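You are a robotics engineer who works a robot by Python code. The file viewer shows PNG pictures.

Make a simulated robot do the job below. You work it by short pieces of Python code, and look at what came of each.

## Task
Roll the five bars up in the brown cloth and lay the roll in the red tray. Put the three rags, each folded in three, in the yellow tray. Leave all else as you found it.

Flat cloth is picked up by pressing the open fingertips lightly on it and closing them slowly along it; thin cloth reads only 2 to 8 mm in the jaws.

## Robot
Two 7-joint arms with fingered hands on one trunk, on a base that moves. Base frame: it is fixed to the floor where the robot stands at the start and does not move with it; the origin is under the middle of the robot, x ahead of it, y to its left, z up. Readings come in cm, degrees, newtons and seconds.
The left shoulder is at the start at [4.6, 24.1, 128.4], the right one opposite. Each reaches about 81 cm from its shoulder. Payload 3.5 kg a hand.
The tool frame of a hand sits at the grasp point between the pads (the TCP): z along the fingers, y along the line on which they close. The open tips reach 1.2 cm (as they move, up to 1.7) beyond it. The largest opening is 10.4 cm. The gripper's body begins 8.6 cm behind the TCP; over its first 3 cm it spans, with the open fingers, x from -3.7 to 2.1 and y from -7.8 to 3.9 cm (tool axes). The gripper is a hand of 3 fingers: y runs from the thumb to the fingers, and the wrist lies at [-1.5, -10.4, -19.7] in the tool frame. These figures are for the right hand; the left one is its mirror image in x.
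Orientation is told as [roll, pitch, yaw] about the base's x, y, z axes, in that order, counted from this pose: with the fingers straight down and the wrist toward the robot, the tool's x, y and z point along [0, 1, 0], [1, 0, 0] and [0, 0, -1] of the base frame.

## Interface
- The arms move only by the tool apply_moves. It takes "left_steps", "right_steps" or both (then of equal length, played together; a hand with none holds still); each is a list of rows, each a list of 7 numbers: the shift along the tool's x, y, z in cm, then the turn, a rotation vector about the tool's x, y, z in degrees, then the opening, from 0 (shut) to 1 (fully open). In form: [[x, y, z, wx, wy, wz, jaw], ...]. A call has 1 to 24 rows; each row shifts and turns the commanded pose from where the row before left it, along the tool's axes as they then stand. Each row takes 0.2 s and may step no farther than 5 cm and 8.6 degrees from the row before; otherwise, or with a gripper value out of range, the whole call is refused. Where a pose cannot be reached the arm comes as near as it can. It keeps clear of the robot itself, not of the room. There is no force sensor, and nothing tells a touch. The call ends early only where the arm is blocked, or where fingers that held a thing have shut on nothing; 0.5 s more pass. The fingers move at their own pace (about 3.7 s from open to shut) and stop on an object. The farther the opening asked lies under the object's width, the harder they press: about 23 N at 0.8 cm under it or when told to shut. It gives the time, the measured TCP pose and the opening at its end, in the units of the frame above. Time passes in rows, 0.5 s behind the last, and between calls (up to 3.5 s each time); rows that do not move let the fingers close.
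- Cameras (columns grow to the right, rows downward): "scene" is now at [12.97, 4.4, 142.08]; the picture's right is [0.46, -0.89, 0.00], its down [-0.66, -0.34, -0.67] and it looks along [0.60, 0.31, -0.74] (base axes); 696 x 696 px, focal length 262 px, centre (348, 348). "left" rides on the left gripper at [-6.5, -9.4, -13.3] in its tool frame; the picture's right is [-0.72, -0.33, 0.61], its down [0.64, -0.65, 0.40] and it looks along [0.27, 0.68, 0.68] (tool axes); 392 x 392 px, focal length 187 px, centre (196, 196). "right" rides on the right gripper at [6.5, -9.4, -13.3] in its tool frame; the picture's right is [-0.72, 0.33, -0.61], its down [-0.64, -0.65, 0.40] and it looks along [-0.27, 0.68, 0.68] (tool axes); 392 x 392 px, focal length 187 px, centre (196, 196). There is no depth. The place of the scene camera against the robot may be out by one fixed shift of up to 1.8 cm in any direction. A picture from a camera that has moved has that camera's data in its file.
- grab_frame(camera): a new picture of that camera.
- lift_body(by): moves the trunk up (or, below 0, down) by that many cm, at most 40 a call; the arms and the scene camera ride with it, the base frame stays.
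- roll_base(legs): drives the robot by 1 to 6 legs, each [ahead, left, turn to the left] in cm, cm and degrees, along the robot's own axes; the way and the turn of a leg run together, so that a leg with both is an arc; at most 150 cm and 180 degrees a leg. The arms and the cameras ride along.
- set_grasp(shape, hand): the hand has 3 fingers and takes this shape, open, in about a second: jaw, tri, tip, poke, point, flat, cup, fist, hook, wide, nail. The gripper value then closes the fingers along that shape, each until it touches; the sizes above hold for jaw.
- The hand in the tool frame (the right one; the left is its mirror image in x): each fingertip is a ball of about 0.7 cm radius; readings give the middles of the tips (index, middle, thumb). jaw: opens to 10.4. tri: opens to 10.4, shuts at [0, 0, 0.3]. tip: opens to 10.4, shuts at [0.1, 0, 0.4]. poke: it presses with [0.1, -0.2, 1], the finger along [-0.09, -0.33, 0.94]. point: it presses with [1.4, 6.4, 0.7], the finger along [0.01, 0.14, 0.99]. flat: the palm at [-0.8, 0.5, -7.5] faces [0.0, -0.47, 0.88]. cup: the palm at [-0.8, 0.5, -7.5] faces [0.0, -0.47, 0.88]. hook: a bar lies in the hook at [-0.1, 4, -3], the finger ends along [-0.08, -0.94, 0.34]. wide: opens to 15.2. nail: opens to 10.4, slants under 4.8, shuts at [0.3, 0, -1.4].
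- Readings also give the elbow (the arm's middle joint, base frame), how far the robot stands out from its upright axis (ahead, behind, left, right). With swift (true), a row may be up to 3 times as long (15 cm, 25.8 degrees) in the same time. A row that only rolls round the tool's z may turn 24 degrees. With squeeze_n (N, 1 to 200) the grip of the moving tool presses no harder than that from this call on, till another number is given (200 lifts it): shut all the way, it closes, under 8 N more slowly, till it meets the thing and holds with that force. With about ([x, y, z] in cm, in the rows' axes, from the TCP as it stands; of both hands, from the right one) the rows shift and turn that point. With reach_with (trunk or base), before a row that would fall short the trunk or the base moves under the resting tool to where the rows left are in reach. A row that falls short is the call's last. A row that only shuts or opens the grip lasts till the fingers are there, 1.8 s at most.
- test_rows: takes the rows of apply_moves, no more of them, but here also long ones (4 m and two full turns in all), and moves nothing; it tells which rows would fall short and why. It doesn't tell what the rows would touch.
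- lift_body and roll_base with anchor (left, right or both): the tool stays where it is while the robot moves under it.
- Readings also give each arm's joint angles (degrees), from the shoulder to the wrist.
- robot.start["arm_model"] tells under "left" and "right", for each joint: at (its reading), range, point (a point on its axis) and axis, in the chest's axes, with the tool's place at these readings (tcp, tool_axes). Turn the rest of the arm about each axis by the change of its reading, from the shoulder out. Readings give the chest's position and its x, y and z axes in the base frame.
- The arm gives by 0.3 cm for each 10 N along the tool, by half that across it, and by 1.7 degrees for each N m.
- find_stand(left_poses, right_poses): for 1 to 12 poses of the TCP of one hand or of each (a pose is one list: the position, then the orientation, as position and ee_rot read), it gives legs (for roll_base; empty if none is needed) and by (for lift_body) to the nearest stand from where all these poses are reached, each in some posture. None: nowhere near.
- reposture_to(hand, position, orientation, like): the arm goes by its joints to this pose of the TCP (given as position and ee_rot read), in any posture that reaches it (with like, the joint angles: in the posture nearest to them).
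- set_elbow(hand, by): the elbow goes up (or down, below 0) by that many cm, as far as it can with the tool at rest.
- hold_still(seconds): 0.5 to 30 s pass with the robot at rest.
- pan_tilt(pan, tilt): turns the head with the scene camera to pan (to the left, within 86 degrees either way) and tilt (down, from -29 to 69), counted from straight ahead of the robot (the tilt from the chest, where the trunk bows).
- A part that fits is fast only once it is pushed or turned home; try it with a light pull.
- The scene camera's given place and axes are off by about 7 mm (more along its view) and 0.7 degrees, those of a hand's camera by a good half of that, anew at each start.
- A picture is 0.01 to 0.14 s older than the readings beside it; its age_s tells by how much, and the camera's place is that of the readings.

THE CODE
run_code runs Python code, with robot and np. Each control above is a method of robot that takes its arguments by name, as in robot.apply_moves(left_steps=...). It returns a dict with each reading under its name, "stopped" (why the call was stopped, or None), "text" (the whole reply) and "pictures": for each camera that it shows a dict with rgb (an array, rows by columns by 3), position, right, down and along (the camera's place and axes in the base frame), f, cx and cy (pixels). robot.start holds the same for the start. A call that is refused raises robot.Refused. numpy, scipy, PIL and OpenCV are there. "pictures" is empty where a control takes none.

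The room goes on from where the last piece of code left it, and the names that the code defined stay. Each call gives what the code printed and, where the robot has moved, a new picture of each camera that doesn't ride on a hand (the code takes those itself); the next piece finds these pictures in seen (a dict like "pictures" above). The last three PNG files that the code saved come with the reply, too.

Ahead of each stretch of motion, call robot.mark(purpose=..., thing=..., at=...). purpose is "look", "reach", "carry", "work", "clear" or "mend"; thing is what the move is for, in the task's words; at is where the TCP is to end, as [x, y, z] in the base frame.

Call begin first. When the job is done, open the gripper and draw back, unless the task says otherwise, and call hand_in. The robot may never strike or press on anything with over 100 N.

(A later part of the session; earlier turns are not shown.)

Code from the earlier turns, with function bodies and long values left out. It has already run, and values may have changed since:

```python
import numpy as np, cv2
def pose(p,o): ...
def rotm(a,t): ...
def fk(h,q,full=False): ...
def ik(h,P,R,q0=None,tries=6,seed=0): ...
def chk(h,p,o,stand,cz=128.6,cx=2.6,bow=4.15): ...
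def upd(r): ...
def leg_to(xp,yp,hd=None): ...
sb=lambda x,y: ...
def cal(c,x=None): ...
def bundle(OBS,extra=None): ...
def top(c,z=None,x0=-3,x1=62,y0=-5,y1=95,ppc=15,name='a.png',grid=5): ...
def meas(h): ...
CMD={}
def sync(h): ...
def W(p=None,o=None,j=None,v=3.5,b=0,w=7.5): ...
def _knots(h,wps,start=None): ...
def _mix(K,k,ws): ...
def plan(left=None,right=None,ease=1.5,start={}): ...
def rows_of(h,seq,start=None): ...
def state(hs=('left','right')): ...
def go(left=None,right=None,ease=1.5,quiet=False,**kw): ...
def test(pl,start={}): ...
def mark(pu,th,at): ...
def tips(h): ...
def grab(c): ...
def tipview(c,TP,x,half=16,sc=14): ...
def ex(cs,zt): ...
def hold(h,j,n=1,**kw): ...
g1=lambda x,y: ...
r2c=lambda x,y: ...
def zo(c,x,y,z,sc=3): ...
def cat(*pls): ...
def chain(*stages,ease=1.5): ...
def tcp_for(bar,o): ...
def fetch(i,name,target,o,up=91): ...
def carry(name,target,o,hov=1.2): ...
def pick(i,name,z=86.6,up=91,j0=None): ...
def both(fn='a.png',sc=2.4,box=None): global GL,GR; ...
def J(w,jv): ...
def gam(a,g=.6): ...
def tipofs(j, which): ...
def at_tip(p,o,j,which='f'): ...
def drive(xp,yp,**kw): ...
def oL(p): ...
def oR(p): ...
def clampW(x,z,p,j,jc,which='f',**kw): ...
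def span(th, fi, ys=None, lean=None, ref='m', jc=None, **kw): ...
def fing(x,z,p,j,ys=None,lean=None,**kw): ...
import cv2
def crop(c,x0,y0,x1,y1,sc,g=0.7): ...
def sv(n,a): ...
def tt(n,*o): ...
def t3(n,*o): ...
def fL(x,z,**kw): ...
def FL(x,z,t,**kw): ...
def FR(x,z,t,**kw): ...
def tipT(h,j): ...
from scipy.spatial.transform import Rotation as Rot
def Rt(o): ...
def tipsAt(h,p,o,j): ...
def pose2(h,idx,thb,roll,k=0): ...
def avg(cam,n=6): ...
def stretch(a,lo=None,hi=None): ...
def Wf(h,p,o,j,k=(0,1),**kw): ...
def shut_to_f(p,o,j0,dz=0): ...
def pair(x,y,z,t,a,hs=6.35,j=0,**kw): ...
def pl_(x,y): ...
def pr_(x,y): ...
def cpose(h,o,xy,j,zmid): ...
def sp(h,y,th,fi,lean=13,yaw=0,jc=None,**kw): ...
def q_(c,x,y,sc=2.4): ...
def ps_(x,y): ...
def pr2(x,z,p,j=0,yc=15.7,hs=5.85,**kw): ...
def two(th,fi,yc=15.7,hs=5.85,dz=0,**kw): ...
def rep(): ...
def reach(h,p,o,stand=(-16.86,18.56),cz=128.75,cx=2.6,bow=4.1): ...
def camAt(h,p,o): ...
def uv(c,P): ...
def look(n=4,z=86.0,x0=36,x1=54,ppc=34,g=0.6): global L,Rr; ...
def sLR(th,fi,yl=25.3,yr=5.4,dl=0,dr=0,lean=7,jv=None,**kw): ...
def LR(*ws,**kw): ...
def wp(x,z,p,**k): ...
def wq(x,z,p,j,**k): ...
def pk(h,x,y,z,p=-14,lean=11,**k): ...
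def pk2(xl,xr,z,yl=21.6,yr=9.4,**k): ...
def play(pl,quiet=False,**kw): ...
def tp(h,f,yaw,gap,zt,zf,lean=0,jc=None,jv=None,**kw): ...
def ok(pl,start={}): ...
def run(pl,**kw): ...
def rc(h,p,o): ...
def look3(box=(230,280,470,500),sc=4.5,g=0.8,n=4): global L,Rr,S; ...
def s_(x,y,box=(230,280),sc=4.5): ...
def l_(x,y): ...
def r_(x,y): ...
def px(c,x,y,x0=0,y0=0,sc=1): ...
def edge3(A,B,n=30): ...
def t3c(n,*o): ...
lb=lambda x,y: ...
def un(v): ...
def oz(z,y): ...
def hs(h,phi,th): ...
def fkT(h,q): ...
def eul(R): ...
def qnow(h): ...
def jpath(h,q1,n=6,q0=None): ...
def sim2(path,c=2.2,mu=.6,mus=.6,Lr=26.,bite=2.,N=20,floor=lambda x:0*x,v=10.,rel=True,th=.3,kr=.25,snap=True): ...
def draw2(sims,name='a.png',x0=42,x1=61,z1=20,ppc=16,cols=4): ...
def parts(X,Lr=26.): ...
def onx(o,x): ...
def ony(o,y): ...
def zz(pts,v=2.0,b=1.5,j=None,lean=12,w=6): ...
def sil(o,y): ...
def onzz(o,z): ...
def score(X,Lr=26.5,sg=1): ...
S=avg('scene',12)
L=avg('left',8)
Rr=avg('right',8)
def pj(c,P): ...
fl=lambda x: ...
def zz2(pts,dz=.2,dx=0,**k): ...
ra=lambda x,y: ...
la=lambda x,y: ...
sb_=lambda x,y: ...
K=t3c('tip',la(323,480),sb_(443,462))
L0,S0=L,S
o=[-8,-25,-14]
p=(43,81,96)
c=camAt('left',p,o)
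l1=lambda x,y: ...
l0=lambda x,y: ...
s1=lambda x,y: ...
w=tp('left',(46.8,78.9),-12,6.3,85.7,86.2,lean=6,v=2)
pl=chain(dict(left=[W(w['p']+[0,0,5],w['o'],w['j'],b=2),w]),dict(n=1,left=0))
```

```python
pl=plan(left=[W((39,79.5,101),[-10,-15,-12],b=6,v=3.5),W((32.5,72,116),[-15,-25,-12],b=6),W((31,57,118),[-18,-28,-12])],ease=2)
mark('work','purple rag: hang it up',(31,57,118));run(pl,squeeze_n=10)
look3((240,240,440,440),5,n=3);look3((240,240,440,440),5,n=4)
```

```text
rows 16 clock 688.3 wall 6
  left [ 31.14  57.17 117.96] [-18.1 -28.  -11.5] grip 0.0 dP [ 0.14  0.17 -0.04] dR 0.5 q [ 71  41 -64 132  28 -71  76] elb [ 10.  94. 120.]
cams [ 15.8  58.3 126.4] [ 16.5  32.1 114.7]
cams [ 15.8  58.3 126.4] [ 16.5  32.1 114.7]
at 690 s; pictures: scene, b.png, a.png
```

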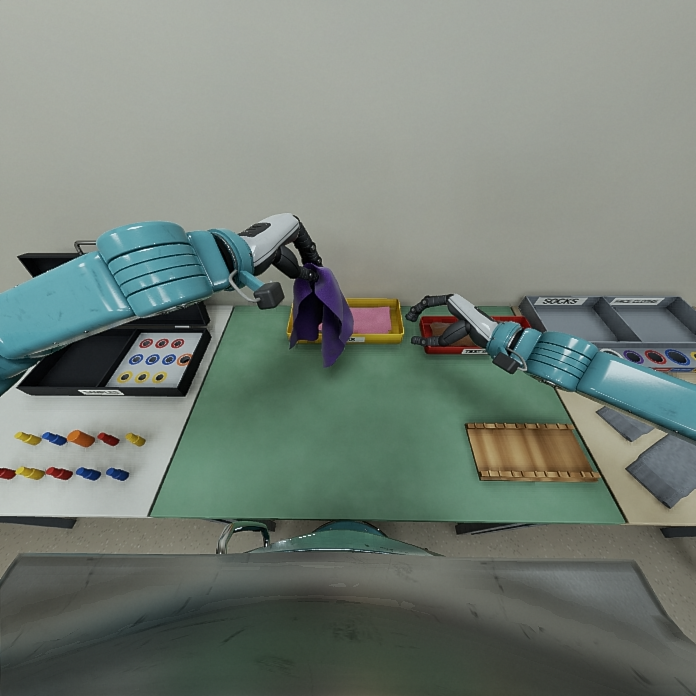

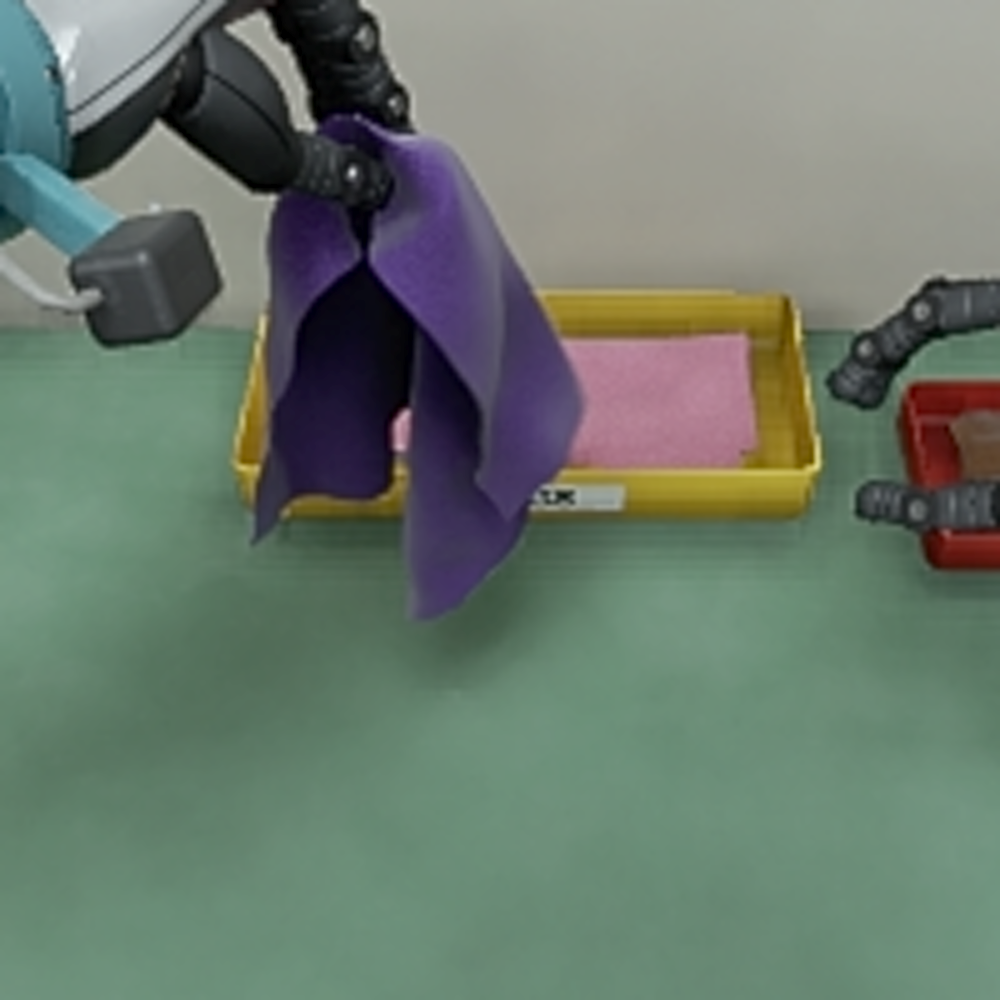

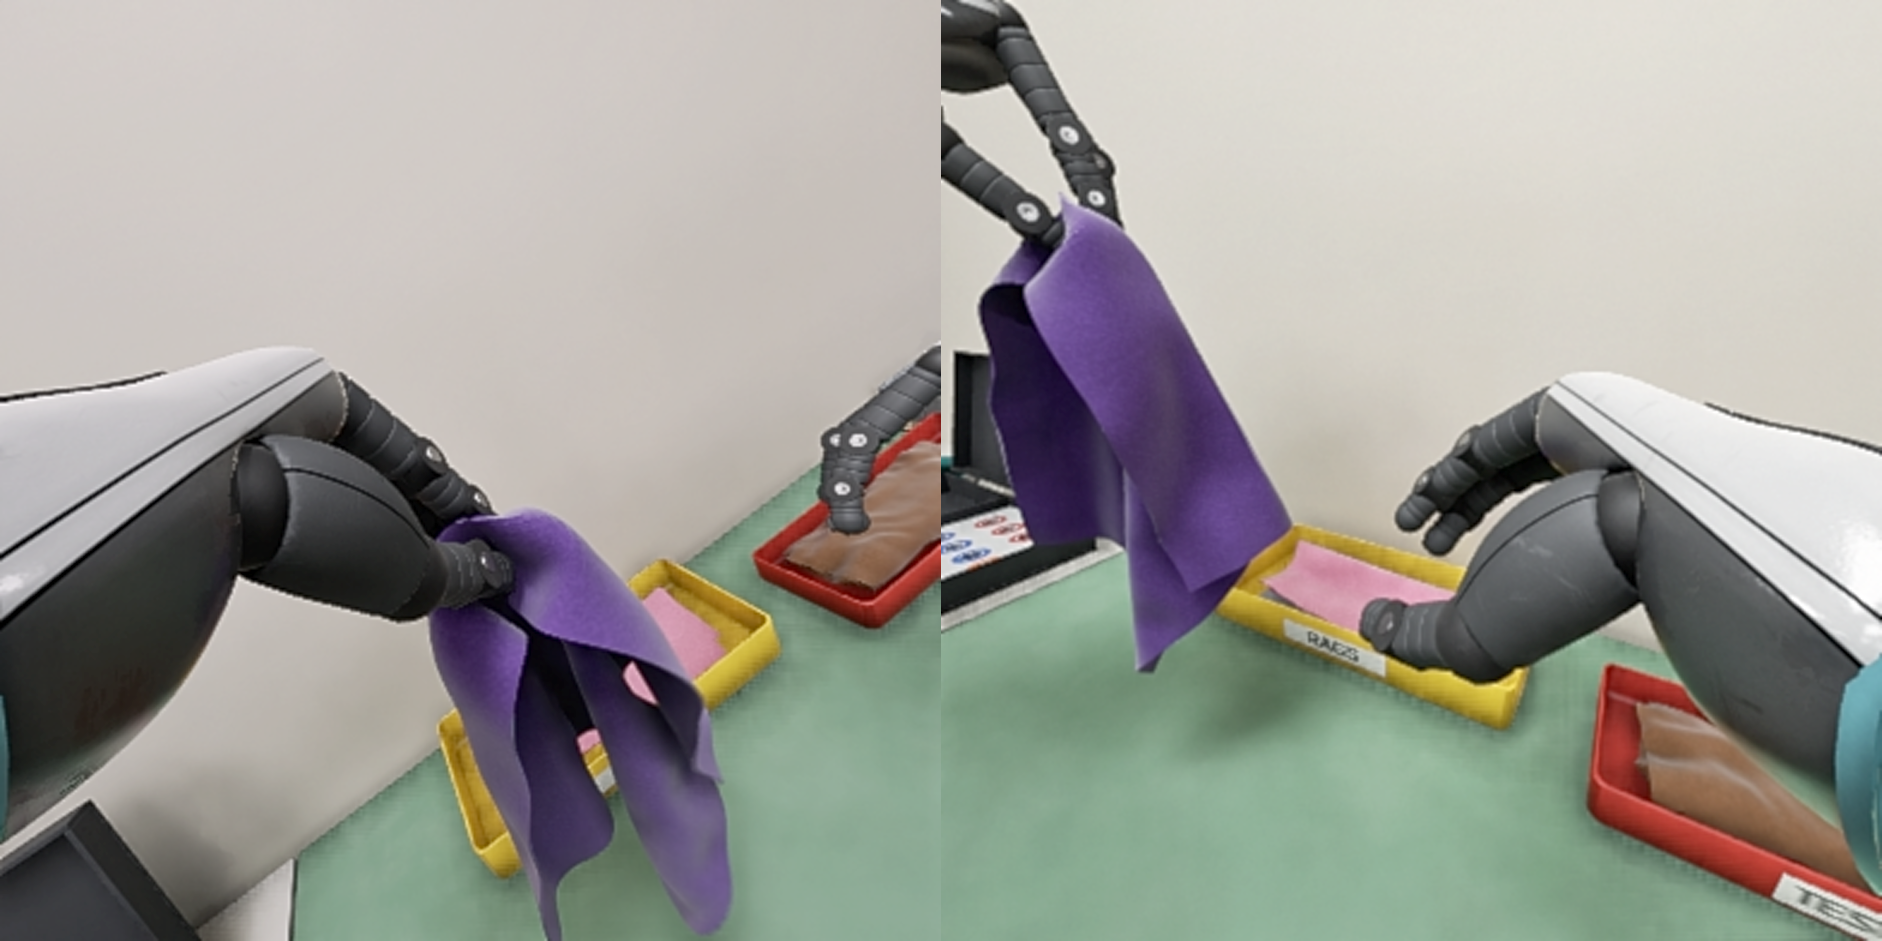

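```python
look3((240,240,440,440),5,n=5)
sv('a.png',np.hstack([crop(L,240,245,330,375,7,.6),crop(Rr,55,155,165,285,7,.6)]));sv('b.png',crop(S,305,295,375,375,12,.6))
```

```text
cams [ 15.8  58.3 126.4] [ 16.5  32.1 114.7]
at 693 s; pictures: a.png, b.png
```

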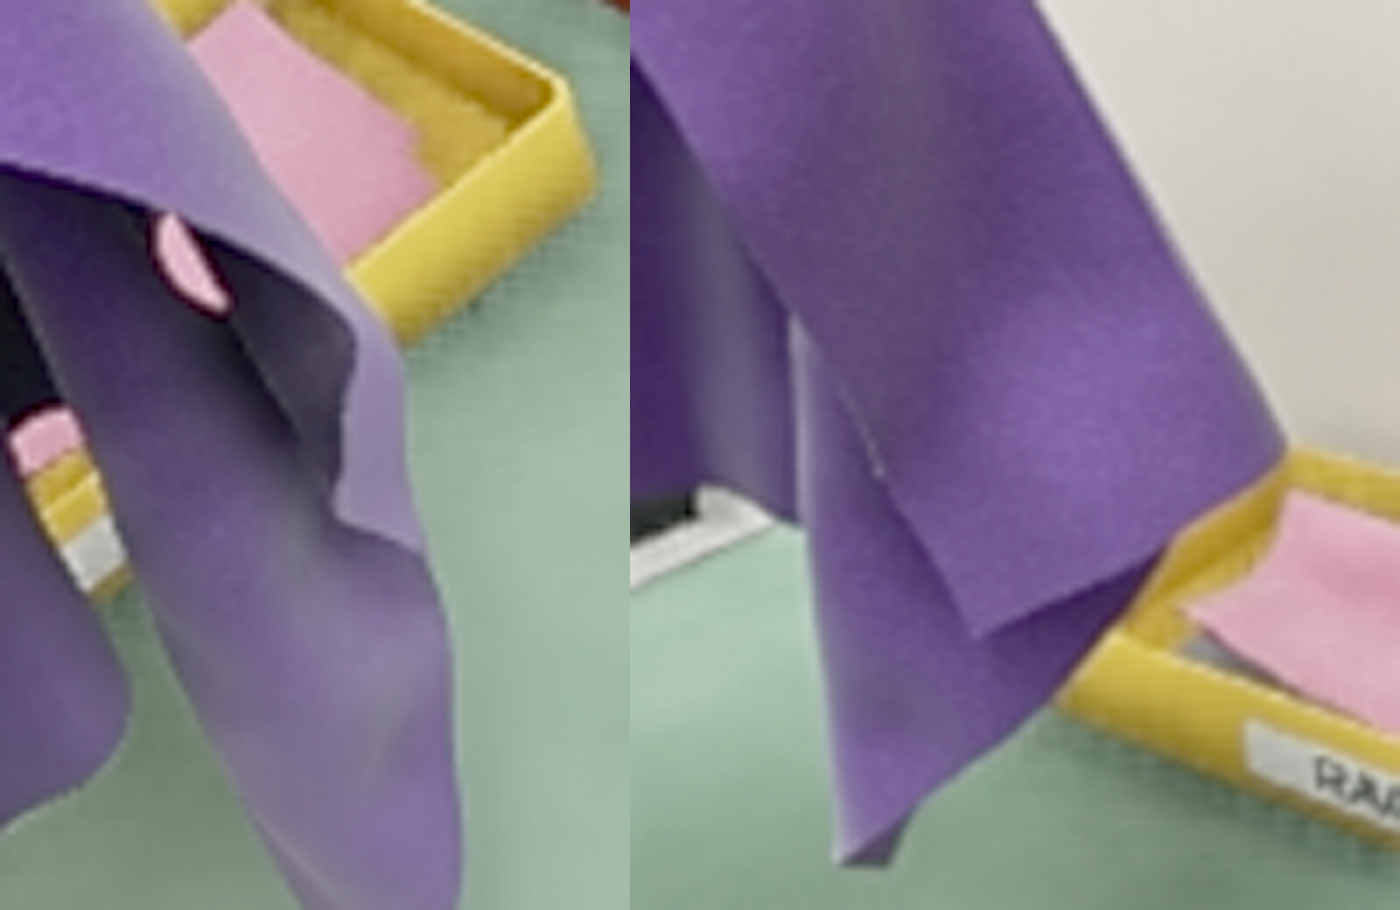

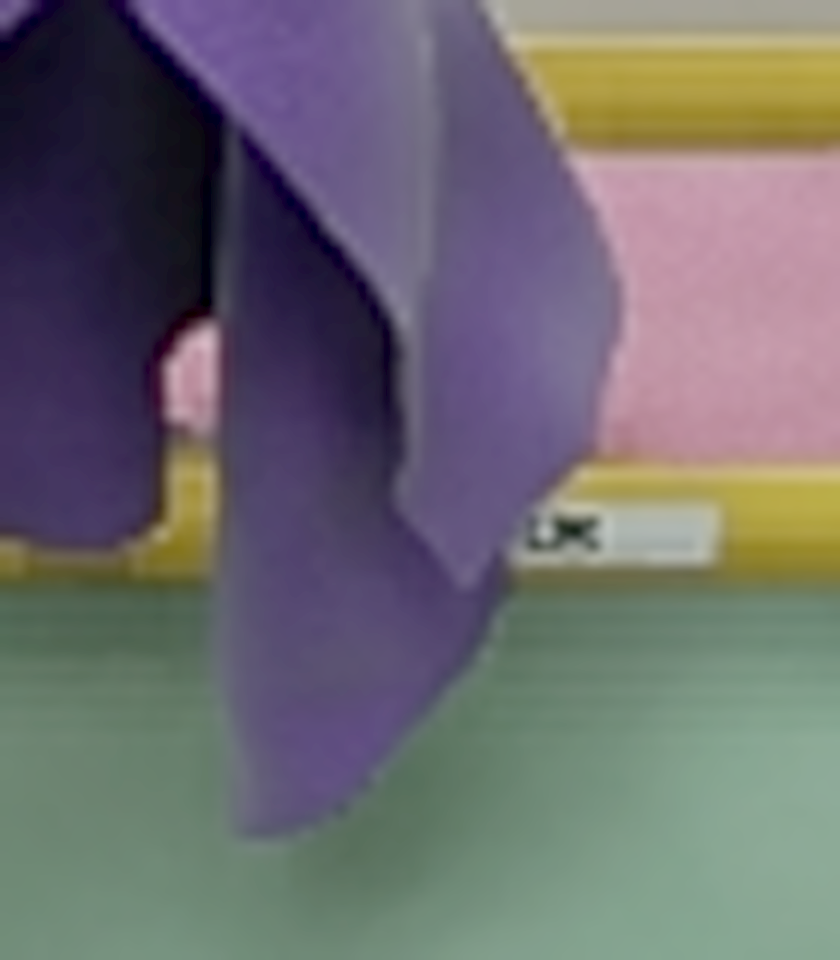

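```python
la=lambda x,y:px(L,x,y,240,245,7); ra=lambda x,y:px(Rr,x-630,y,55,155,7); sb_=lambda x,y:px(S,x,y,305,295,12)
C=t3c('corner',la(422,555),ra(975,640),sb_(465,592))
print('near edge');E1=edge3([ra(975,640),ra(925,550),ra(878,470),ra(830,375),ra(760,265),ra(680,130)],[sb_(465,592),sb_(393,495),sb_(402,430),sb_(395,325),sb_(330,235),sb_(225,110)])
print('lower edge');E2=edge3([ra(975,640),ra(1060,598),ra(1150,555),ra(1220,500),ra(1285,455)],[sb_(465,592),sb_(520,520),sb_(590,455),sb_(610,370),sb_(622,300)])
print('inner layer, lower edge');edge3([ra(840,862),ra(920,800),ra(1000,745),ra(1080,670),ra(1140,590)],[sb_(240,838),sb_(320,825),sb_(400,745),sb_(480,650),sb_(510,570),sb_(520,520)])
print('inner layer front');edge3([ra(840,850),ra(820,700),ra(805,520),ra(795,320)],[sb_(235,830),sb_(215,680),sb_(220,450),sb_(222,300),sb_(225,130)]);
```

```text
corner [ 30.6   52.79 100.07] [0.04, 0.08, 0.04]
near edge
[ 30.6  52.8 100. ] 0.06
[ 30.2  53.4 102. ] 0.0
[ 29.9  53.9 103.6] 0.0
[ 29.2  53.6 105.8] 0.0
[ 28.4  53.6 108. ] 0.01
[ 27.7  53.7 110.3] 0.01
lower edge
[ 30.6  52.8 100. ] 0.06
[ 31.8  51.9 100.5] 0.01
[ 33.   50.6 101.3] 0.01
[ 34.6  50.2 101.8] 0.0
[ 36.1  50.  102. ] 0.18
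inner layer, lower edge
[29.8 57.3 93.5] 0.07
[29.9 54.3 96.2] 0.01
[30.9 53.  97.3] 0.01
[32.2 52.1 98.5] 0.0
[33.3 51.8 99.5] 0.4
inner layer front
[29.9 57.3 93.7] 0.05
[30.  57.3 97.4] 0.01
[ 30.3  57.  101.6] 0.0
[ 30.6  56.6 105.8] 0.0
at 693 s; pictures: none, as the robot has not moved
```

```python
sv('a.png',np.hstack([crop(L,180,262,270,392,7,.6),crop(Rr,5,115,105,245,7,.5)]));sv('b.png',crop(S,275,285,335,360,13,.55))
```

```text
at 693 s; pictures: a.png, b.png
```

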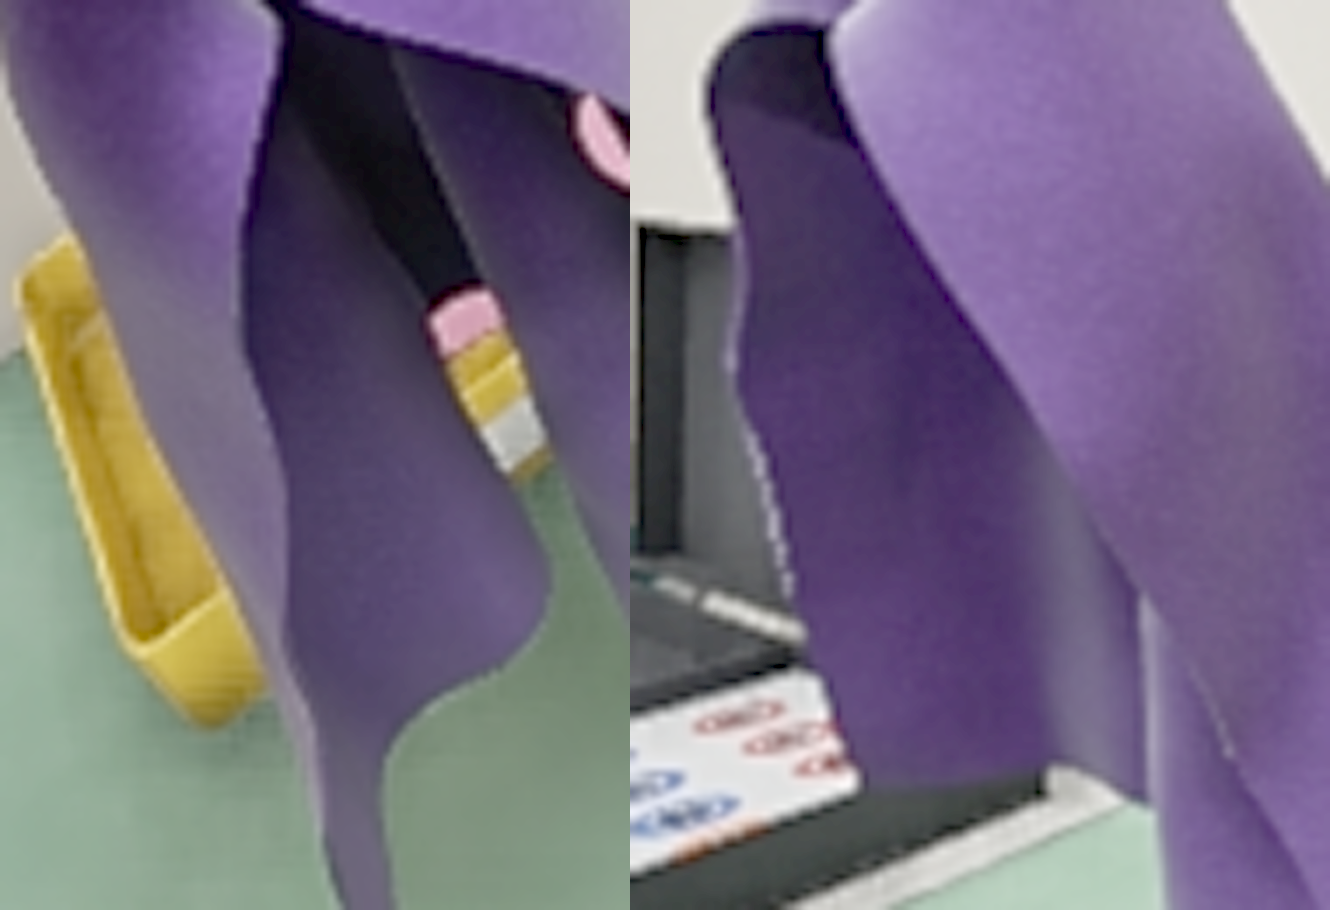

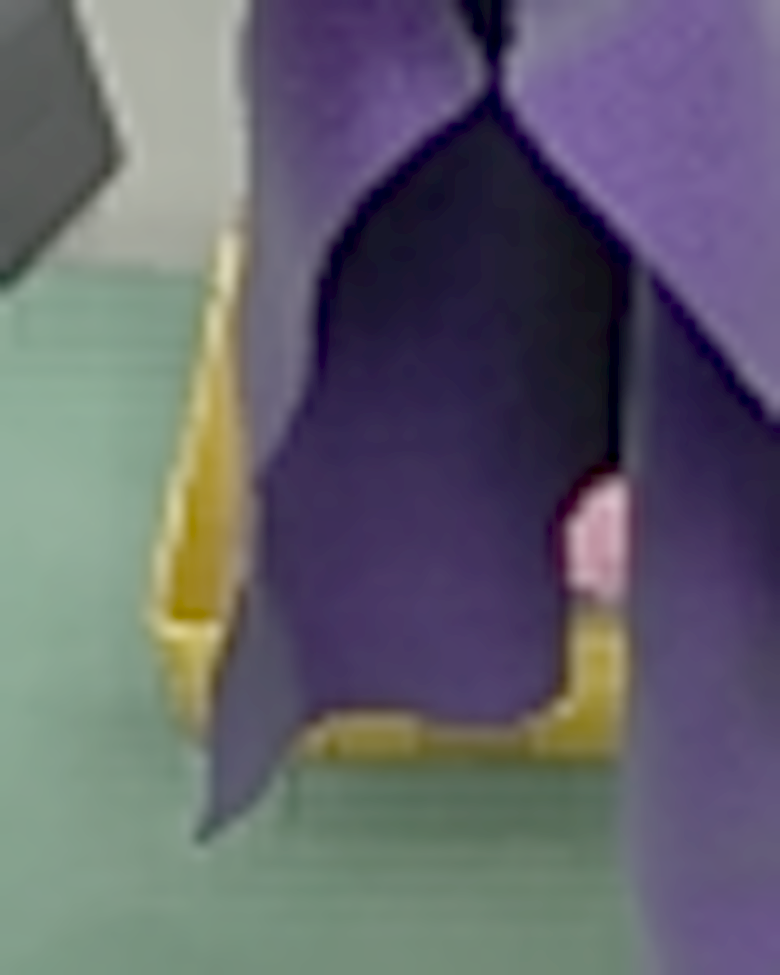

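```python
la=lambda x,y:px(L,x,y,180,262,7); ra=lambda x,y:px(Rr,x-630,y,5,115,7); sb_=lambda x,y:px(S,x,y,275,285,13)
C=t3c('corner',ra(862,788),sb_(195,845))
print('near edge');E1=edge3([ra(862,788),ra(830,700),ra(795,600),ra(765,490),ra(735,380),ra(735,250)],[sb_(195,845),sb_(212,770),sb_(215,680),sb_(250,580),sb_(265,480),sb_(310,400),sb_(330,260)])
print('lower edge');E2=edge3([ra(862,788),ra(920,790),ra(980,780),ra(1045,765),ra(1100,780),ra(1140,803)],[sb_(195,845),sb_(250,805),sb_(300,735),sb_(340,712),sb_(480,725),sb_(560,700)])
edge3([la(390,900),la(383,790),la(410,720),la(490,672),la(545,610)],[sb_(195,845),sb_(250,805),sb_(300,735),sb_(340,712),sb_(480,725),sb_(560,700)]);
```

```text
corner [ 28.28  63.7  101.06] [0.02, 0.02]
near edge
[ 28.3  63.7 101.1] 0.02
[ 27.9  63.  103.4] 0.01
[ 27.6  62.4 105.7] 0.0
[ 27.3  61.5 108. ] 0.0
[ 27.1  60.9 110.1] 0.01
[ 27.1  59.9 112.3] 0.01
lower edge
[ 28.3  63.7 101.1] 0.02
[ 29.1  63.3 100.7] 0.01
[ 30.   62.8 100.7] 0.01
[ 31.   62.2 100.7] 0.0
[32.  62.1 99.9] 0.0
[32.9 62.4 98.8] 0.0
[ 29.3  62.8 101.2] 0.0
[ 30.3  62.2 101.4] 0.01
[ 30.9  61.4 101.2] 0.01
[ 30.7  59.9 101.3] 0.0
[ 30.6  58.6 101.6] 0.01
at 693 s; pictures: none, as the robot has not moved
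```

```python
Rz=Rot.from_euler('z',55,degrees=True).as_matrix();p0=CMD['left'][0];p1=np.array([35,49,120.])
e1=Rz@un(E1[2]-E1[0]);e2=Rz@un([1.9,-1.2,-.1]);C2=p1+Rz@(C-p0);G=C2+1.85*e1+1.8*e2;n=un(np.cross(e1,e2));print(C2.round(1),G.round(1),n.round(2))
R=Rt(hs('right',32,2));o=oz(R[:,2],R[:,1]+[0,0,-.2]);z=Rt(o)[:,2];print(o)
pl=plan(left=[W(p1,[-18,-28,43],w=6)],right=[W(G-6.5*z,o,3.4,w=7)])
mark('reach','purple rag corner',G)
run(pl,squeeze_n=10)
look3((260,230,460,430),5,n=4);look3((260,230,460,430),5,n=4)
```

```text
[ 28.   50.6 103.1] [ 29.9  50.8 104.7] [-0.36  0.89  0.3 ]
[ 92.   11.3 -57.6]
rows 13 clock 697.5 wall 6
  left [ 35.15  49.22 120.01] [-18.3 -27.8  43.2] grip 0.0 dP [0.15 0.22 0.01] dR 0.3 q [ 107   -6  -98   91   44 -115  130] elb [ 16.  70. 135.]
  right [ 24.36  47.33 104.43] [ 92.   11.5 -57.7] grip 3.16 dP [ 0.01 -0.04 -0.09] dR 0.2 q [ -6  10 -48 122 -73 -58 166] elb [-16.  25.  99.]
cams [ 25.4  37.4 128.5] [  8.7  47.  112.3]
cams [ 25.4  37.5 128.5] [  8.7  47.  112.3]
at 699 s; pictures: scene, b.png, a.png
```

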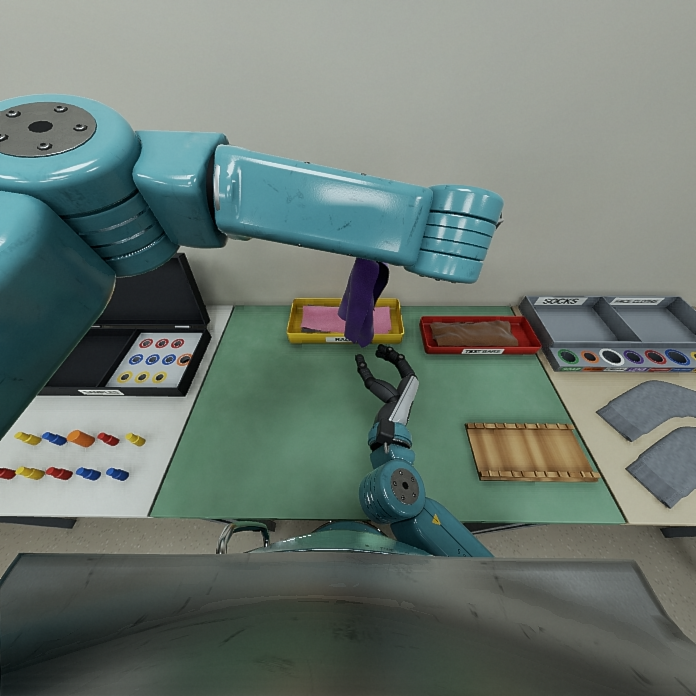

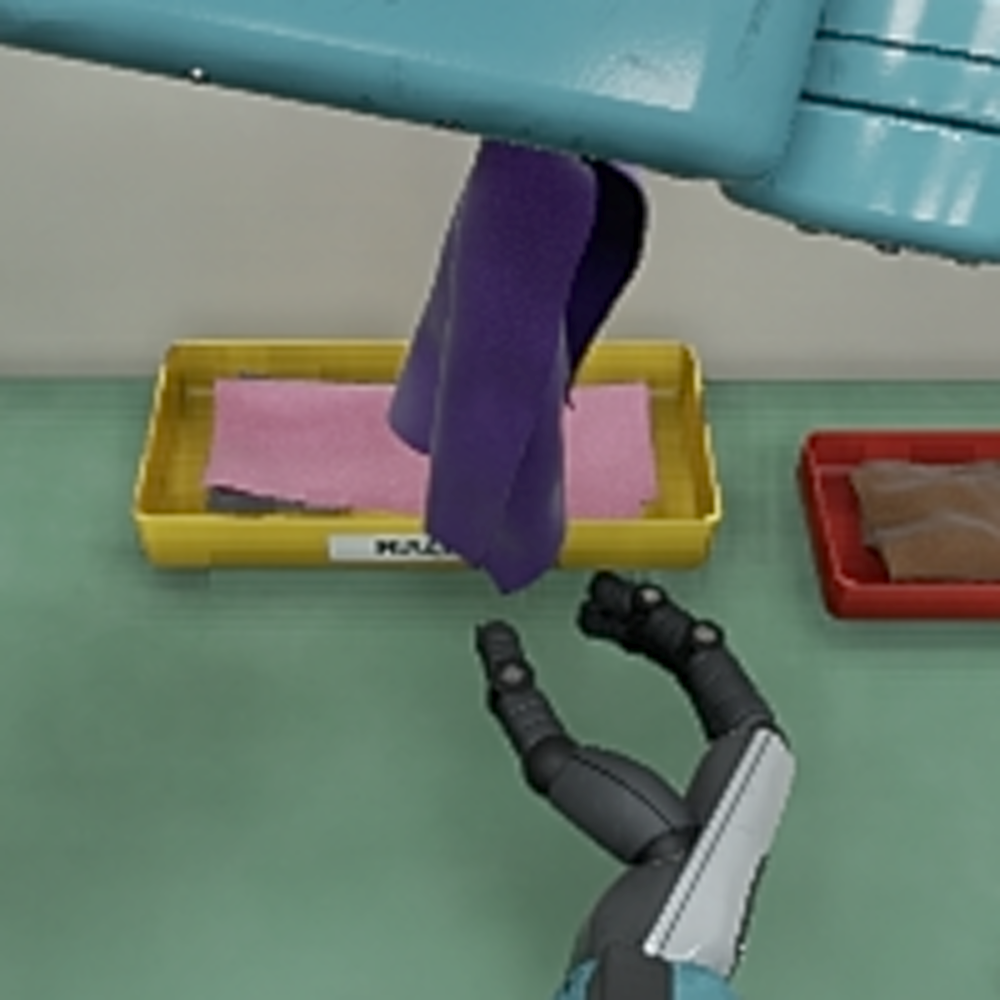

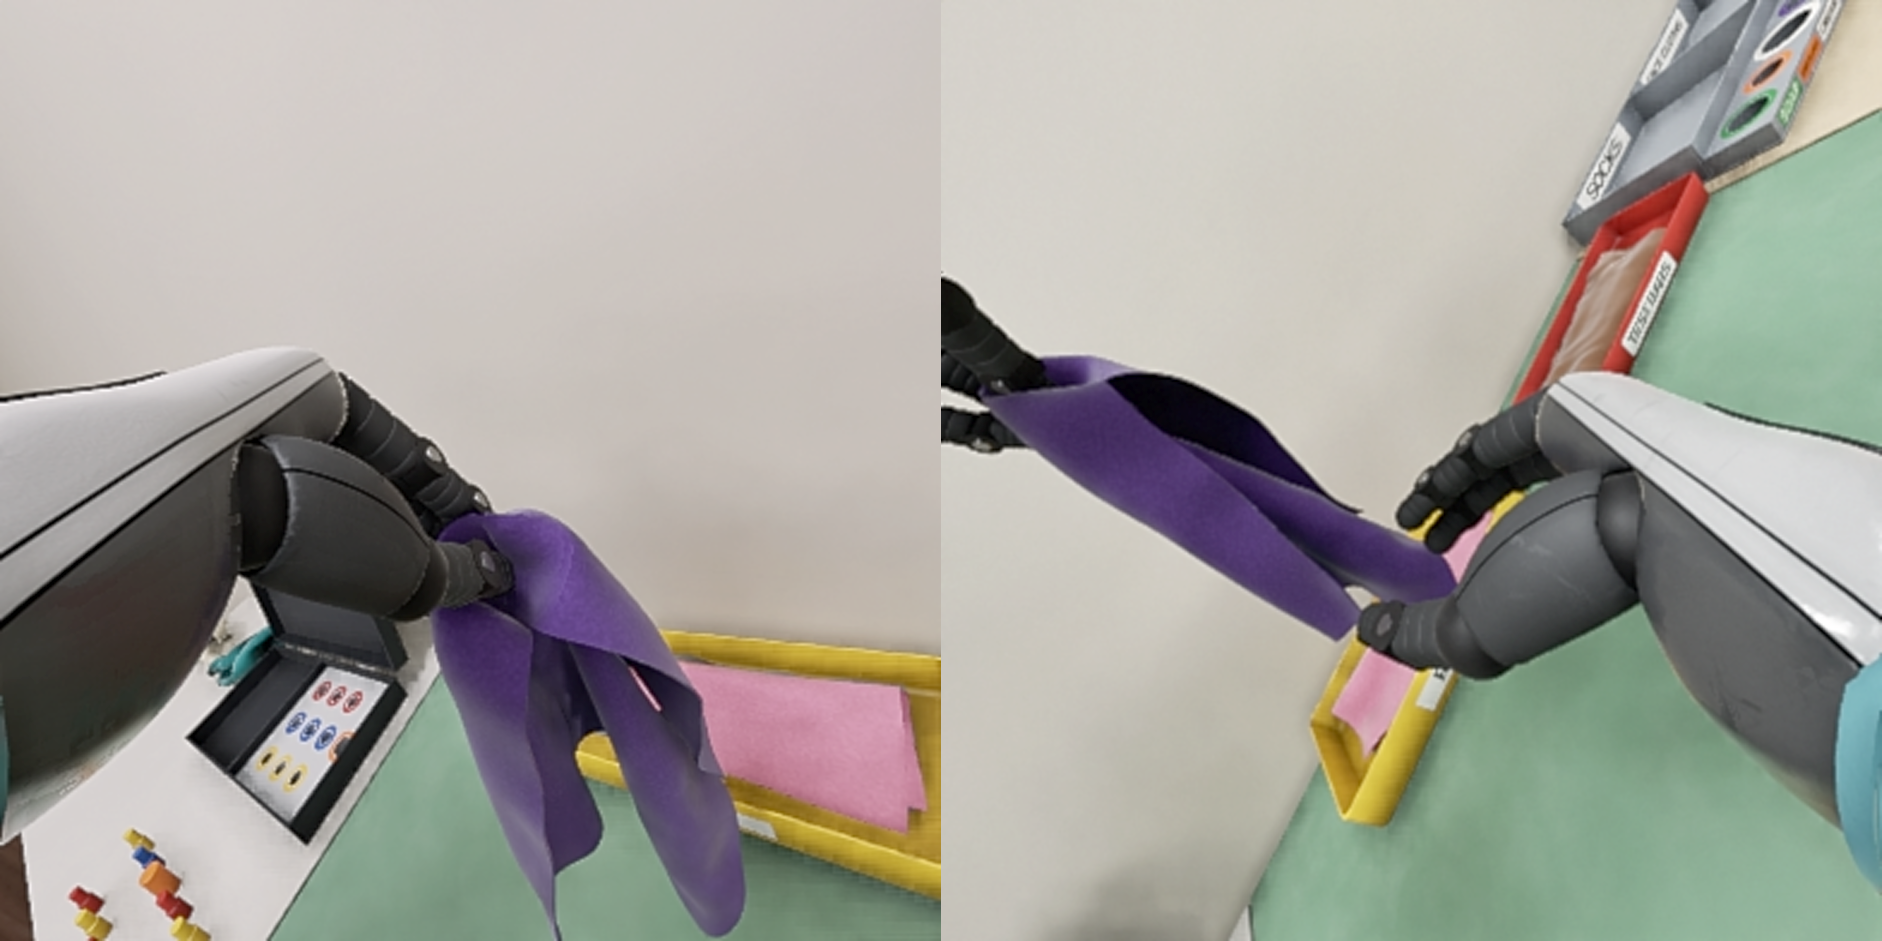

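```python
look3((260,230,460,430),5,n=4)
a=crop(S,325,295,395,365,12,.55).copy();b=crop(Rr,120,200,220,300,8.4,.55).copy();c_=crop(L,190,292,290,392,8.4,.55).copy()
for P in(C2,C2+4*e1,C2+2.5*e2):
    u=pj(S,P);cv2.circle(a,(int((u[0]-325+.5)*12),int((u[1]-295+.5)*12)),4,(0,255,255),1)
    u=pj(Rr,P);cv2.circle(b,(int((u[0]-120+.5)*8.4),int((u[1]-200+.5)*8.4)),4,(0,255,255),1)
    u=pj(L,P);cv2.circle(c_,(int((u[0]-190+.5)*8.4),int((u[1]-292+.5)*8.4)),4,(0,255,255),1)
sv('a.png',np.hstack([a,b]));sv('b.png',c_)
```

```text
cams [ 25.4  37.4 128.5] [  8.7  47.  112.3]
at 700 s; pictures: a.png, b.png
```

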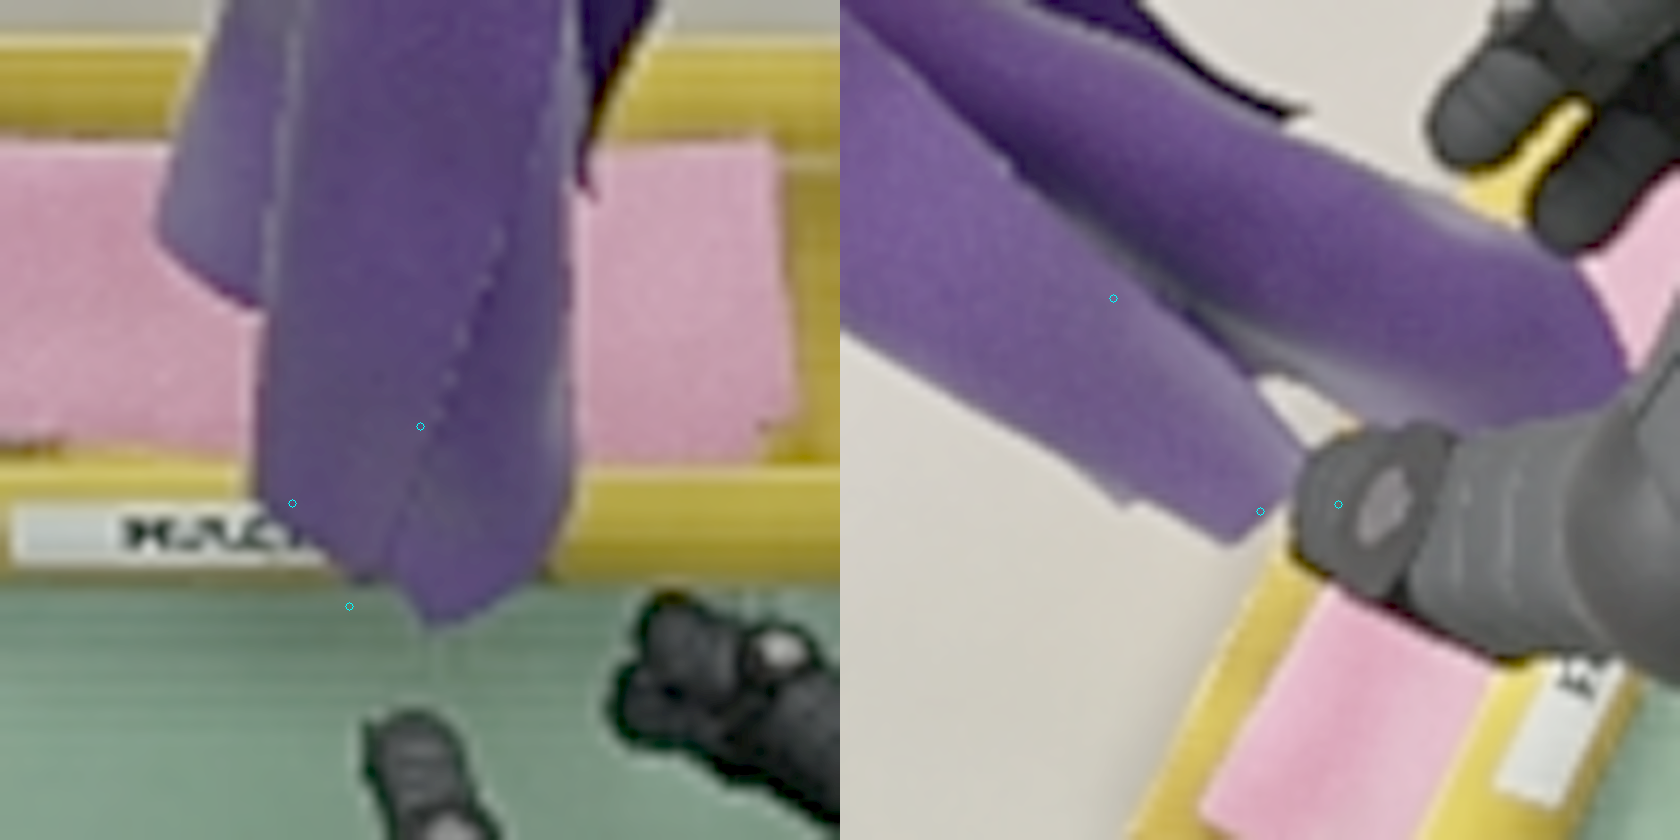

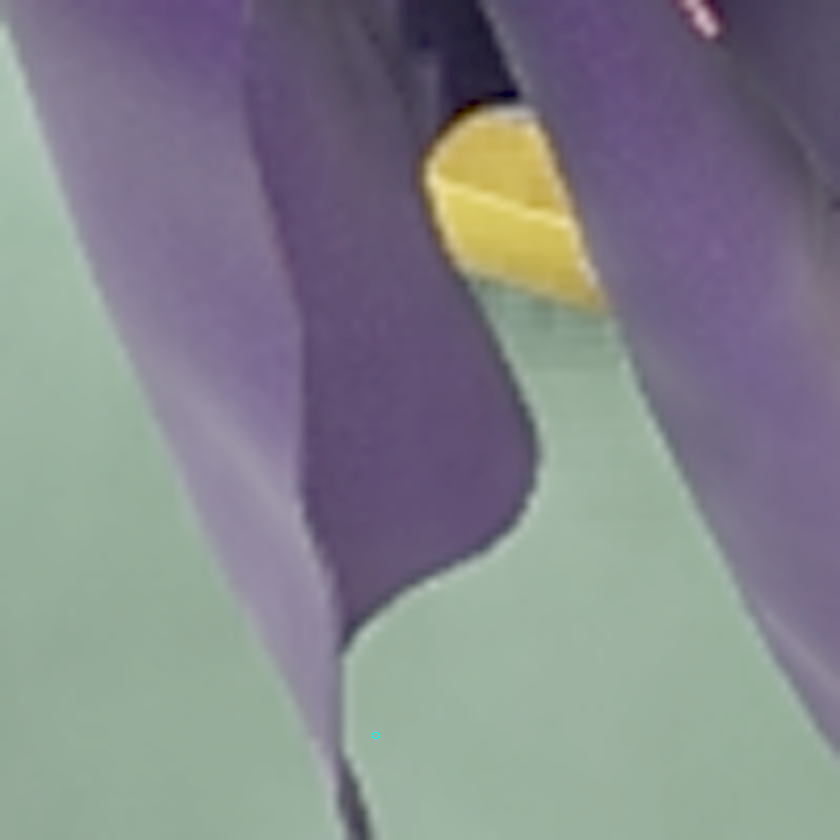

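```python
C=t3c('c',px(S,370,582,325,295,12),px(Rr,1315-840,470,120,200,8.4))
E2=edge3([px(Rr,1260-840,520,120,200,8.4),px(Rr,1230-840,545,120,200,8.4)],[px(S,370,582,325,295,12),px(S,310,540,325,295,12),px(S,255,490,325,295,12)])
C=(C+C2+[.15,.2,0])/2
G=C+1.8*e1+1.7*un(Rot.from_euler('z',10,degrees=True).apply(e2));print(G.round(2))
mark('reach','purple rag corner',G)
run(chain(dict(right=[W(G,o,3.0,v=2)]),dict(n=1,right=0)),squeeze_n=7);rep()
look3((300,270,420,390),8,g=.6,n=4)
```

```text
c [ 28.04  50.33 103.54] [0.04, 0.04]
[ 29.5  51.5 103.2] 0.0
[ 30.5  52.2 103. ] 0.0
[ 29.74  51.01 104.94]
rows 6 clock 703.8 wall 5
  right [ 29.76  50.9  104.78] [ 92.   11.4 -57.7] grip 0.0 dP [ 0.02 -0.11 -0.16] dR 0.1 q [  2   2 -47 111 -70 -56 164] elb [-11.  29.  98.]
left tips [[36.13, 49.01, 120.05], [34.88, 50.24, 119.36], [34.91, 48.63, 119.36]] defl [[-0.11, -0.18, 0.08], [0.04, -0.56, 0.08], [-0.16, -0.07, 0.02]]
right tips [[30.3, 50.7, 105.42], [30.18, 51.06, 103.6], [29.67, 51.82, 105.04]] defl [[0.1, -0.38, -0.01], [-0.05, -0.38, 0.02], [0.08, -0.11, 0.07]]
cams [ 25.4  37.4 128.5] [ 14.1  50.6 112.6]
at 704 s; pictures: scene, b.png, a.png
```

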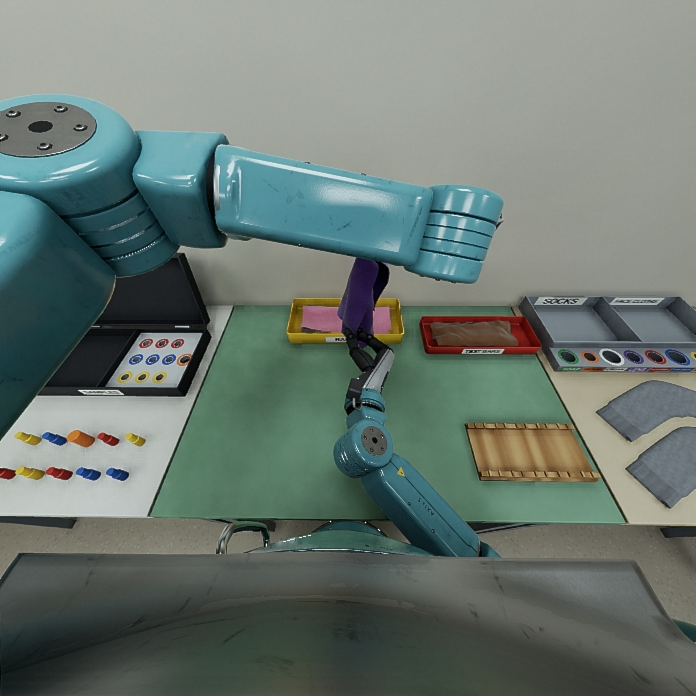

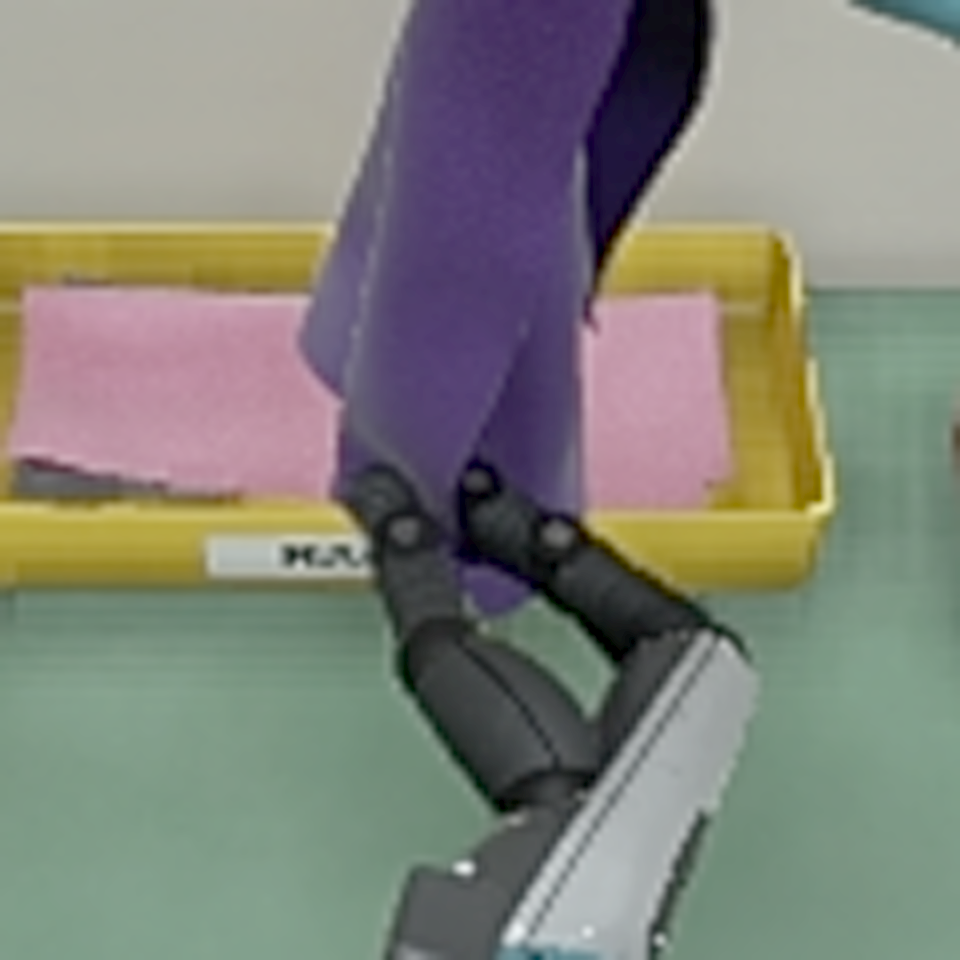

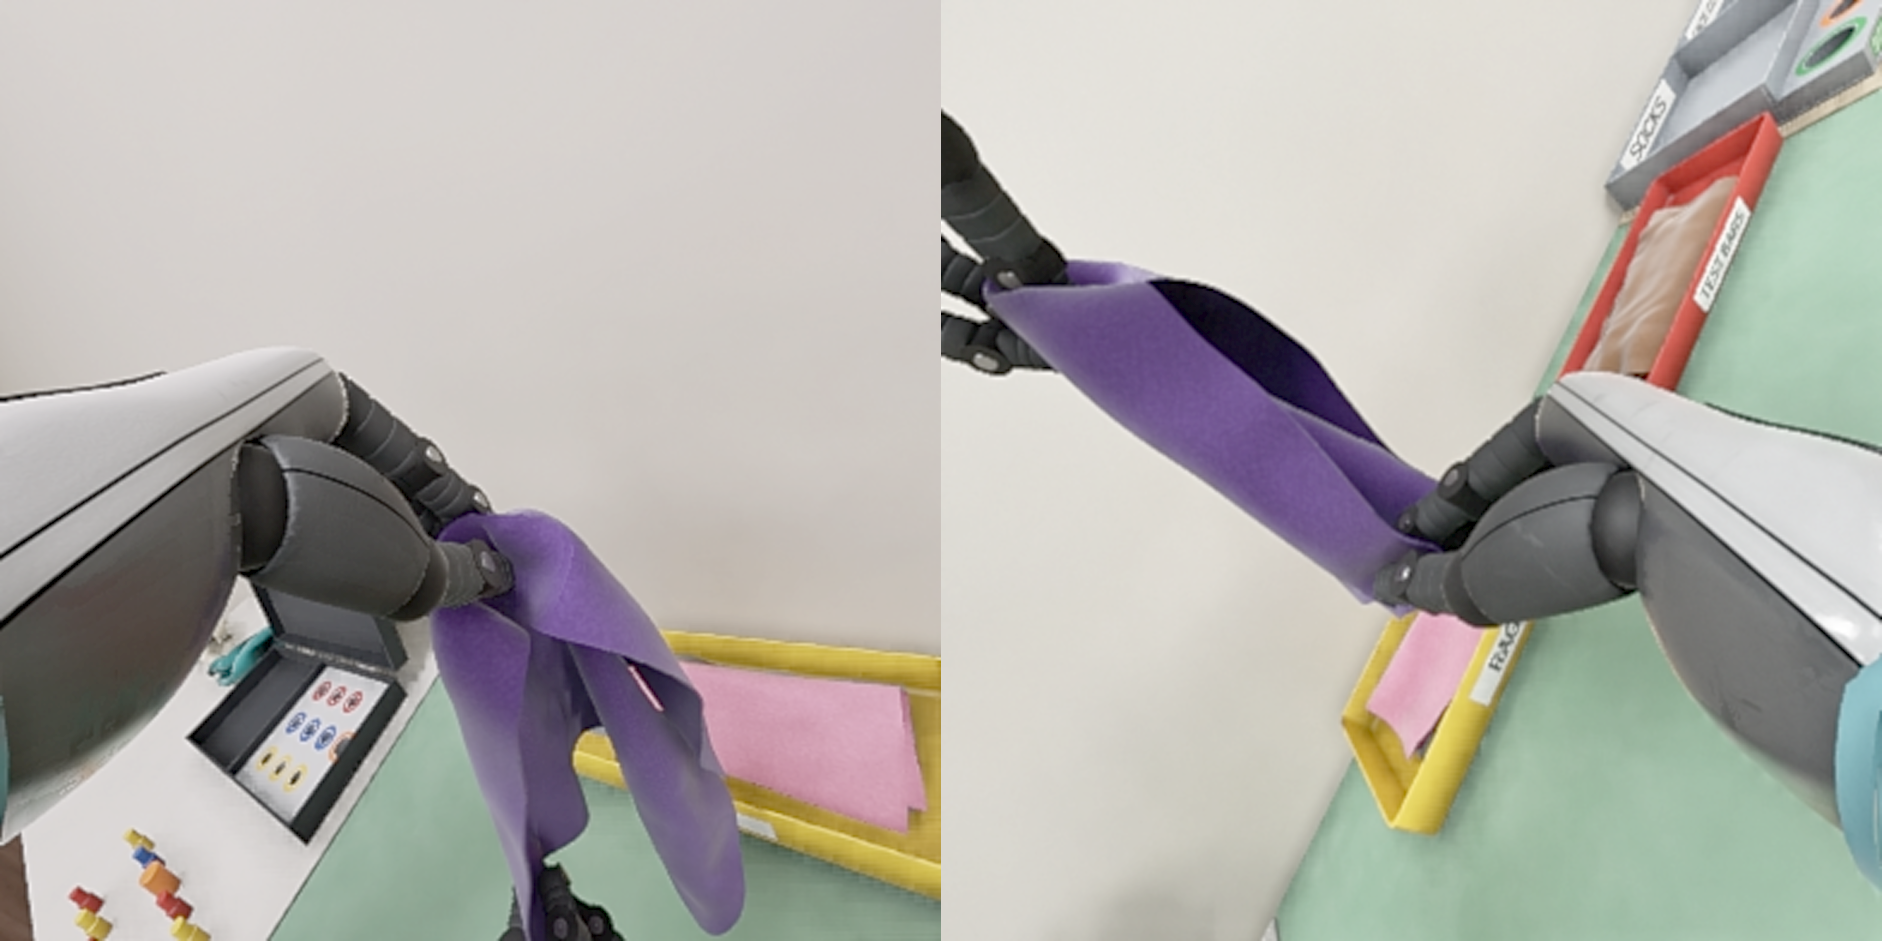

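```python
pl=chain(dict(right=[W((29.5,47,106.5),[72,-12,-22],w=8,b=2),W((30,44,113),[35,-25,-10],w=8)],left=[W((34,53,116),[-20,-25,8],b=2,w=8),W((33,56.5,110),[-25,-20,-15],w=8)]),dict(n=1,left=3.8,right=None),
         dict(right=[W((32,44,120),[5,-30,10],b=3),W((33,46,122),[-28,-28,45],b=2),W((32,48,122),[-58,-20,118])],left=[W((30,63,112),[-38,-23,-10],3.8,b=2),W((28,66,110),[-50,-25,-5],3.2),W((28,66,110),[-50,-25,-5],3.2)]))
print([round(float(np.linalg.norm(a[0]-b[0])),1) for a,b in zip(pl['left'],pl['right'])][:14])
mark('work','purple rag: hang it by a corner',(32,48,122))
run(pl,squeeze_n=7)
look3((270,230,470,430),5,g=.6,n=4);look3((270,230,470,430),5,g=.6,n=4)
```

```text
[15.7, 14.7, 13.9, 13.2, 12.6, 12.0, 11.2, 10.6, 10.5, 11.2, 12.6, 13.2, 13.2, 13.7]
rows 32 clock 712.3 wall 14
  left [ 28.13  66.11 109.93] [-50.3 -24.8  -4.7] grip 3.31 dP [ 0.13  0.11 -0.07] dR 0.4 q [ 60  72 -79 126 -16 -12 132] elb [ -2. 104. 122.]
  right [ 32.03  47.88 121.94] [-58.  -20.  118.1] grip 0.0 dP [ 0.03 -0.12 -0.06] dR 0.1 q [ 129   45 -134  113   50   22   -3] elb [  8.   9. 140.]
cams [ 14.4  73.4 118.2] [ 23.5  32.8 120.2]
cams [ 14.4  73.4 118.2] [ 23.5  32.8 120.2]
at 714 s; pictures: scene, b.png, a.png
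```

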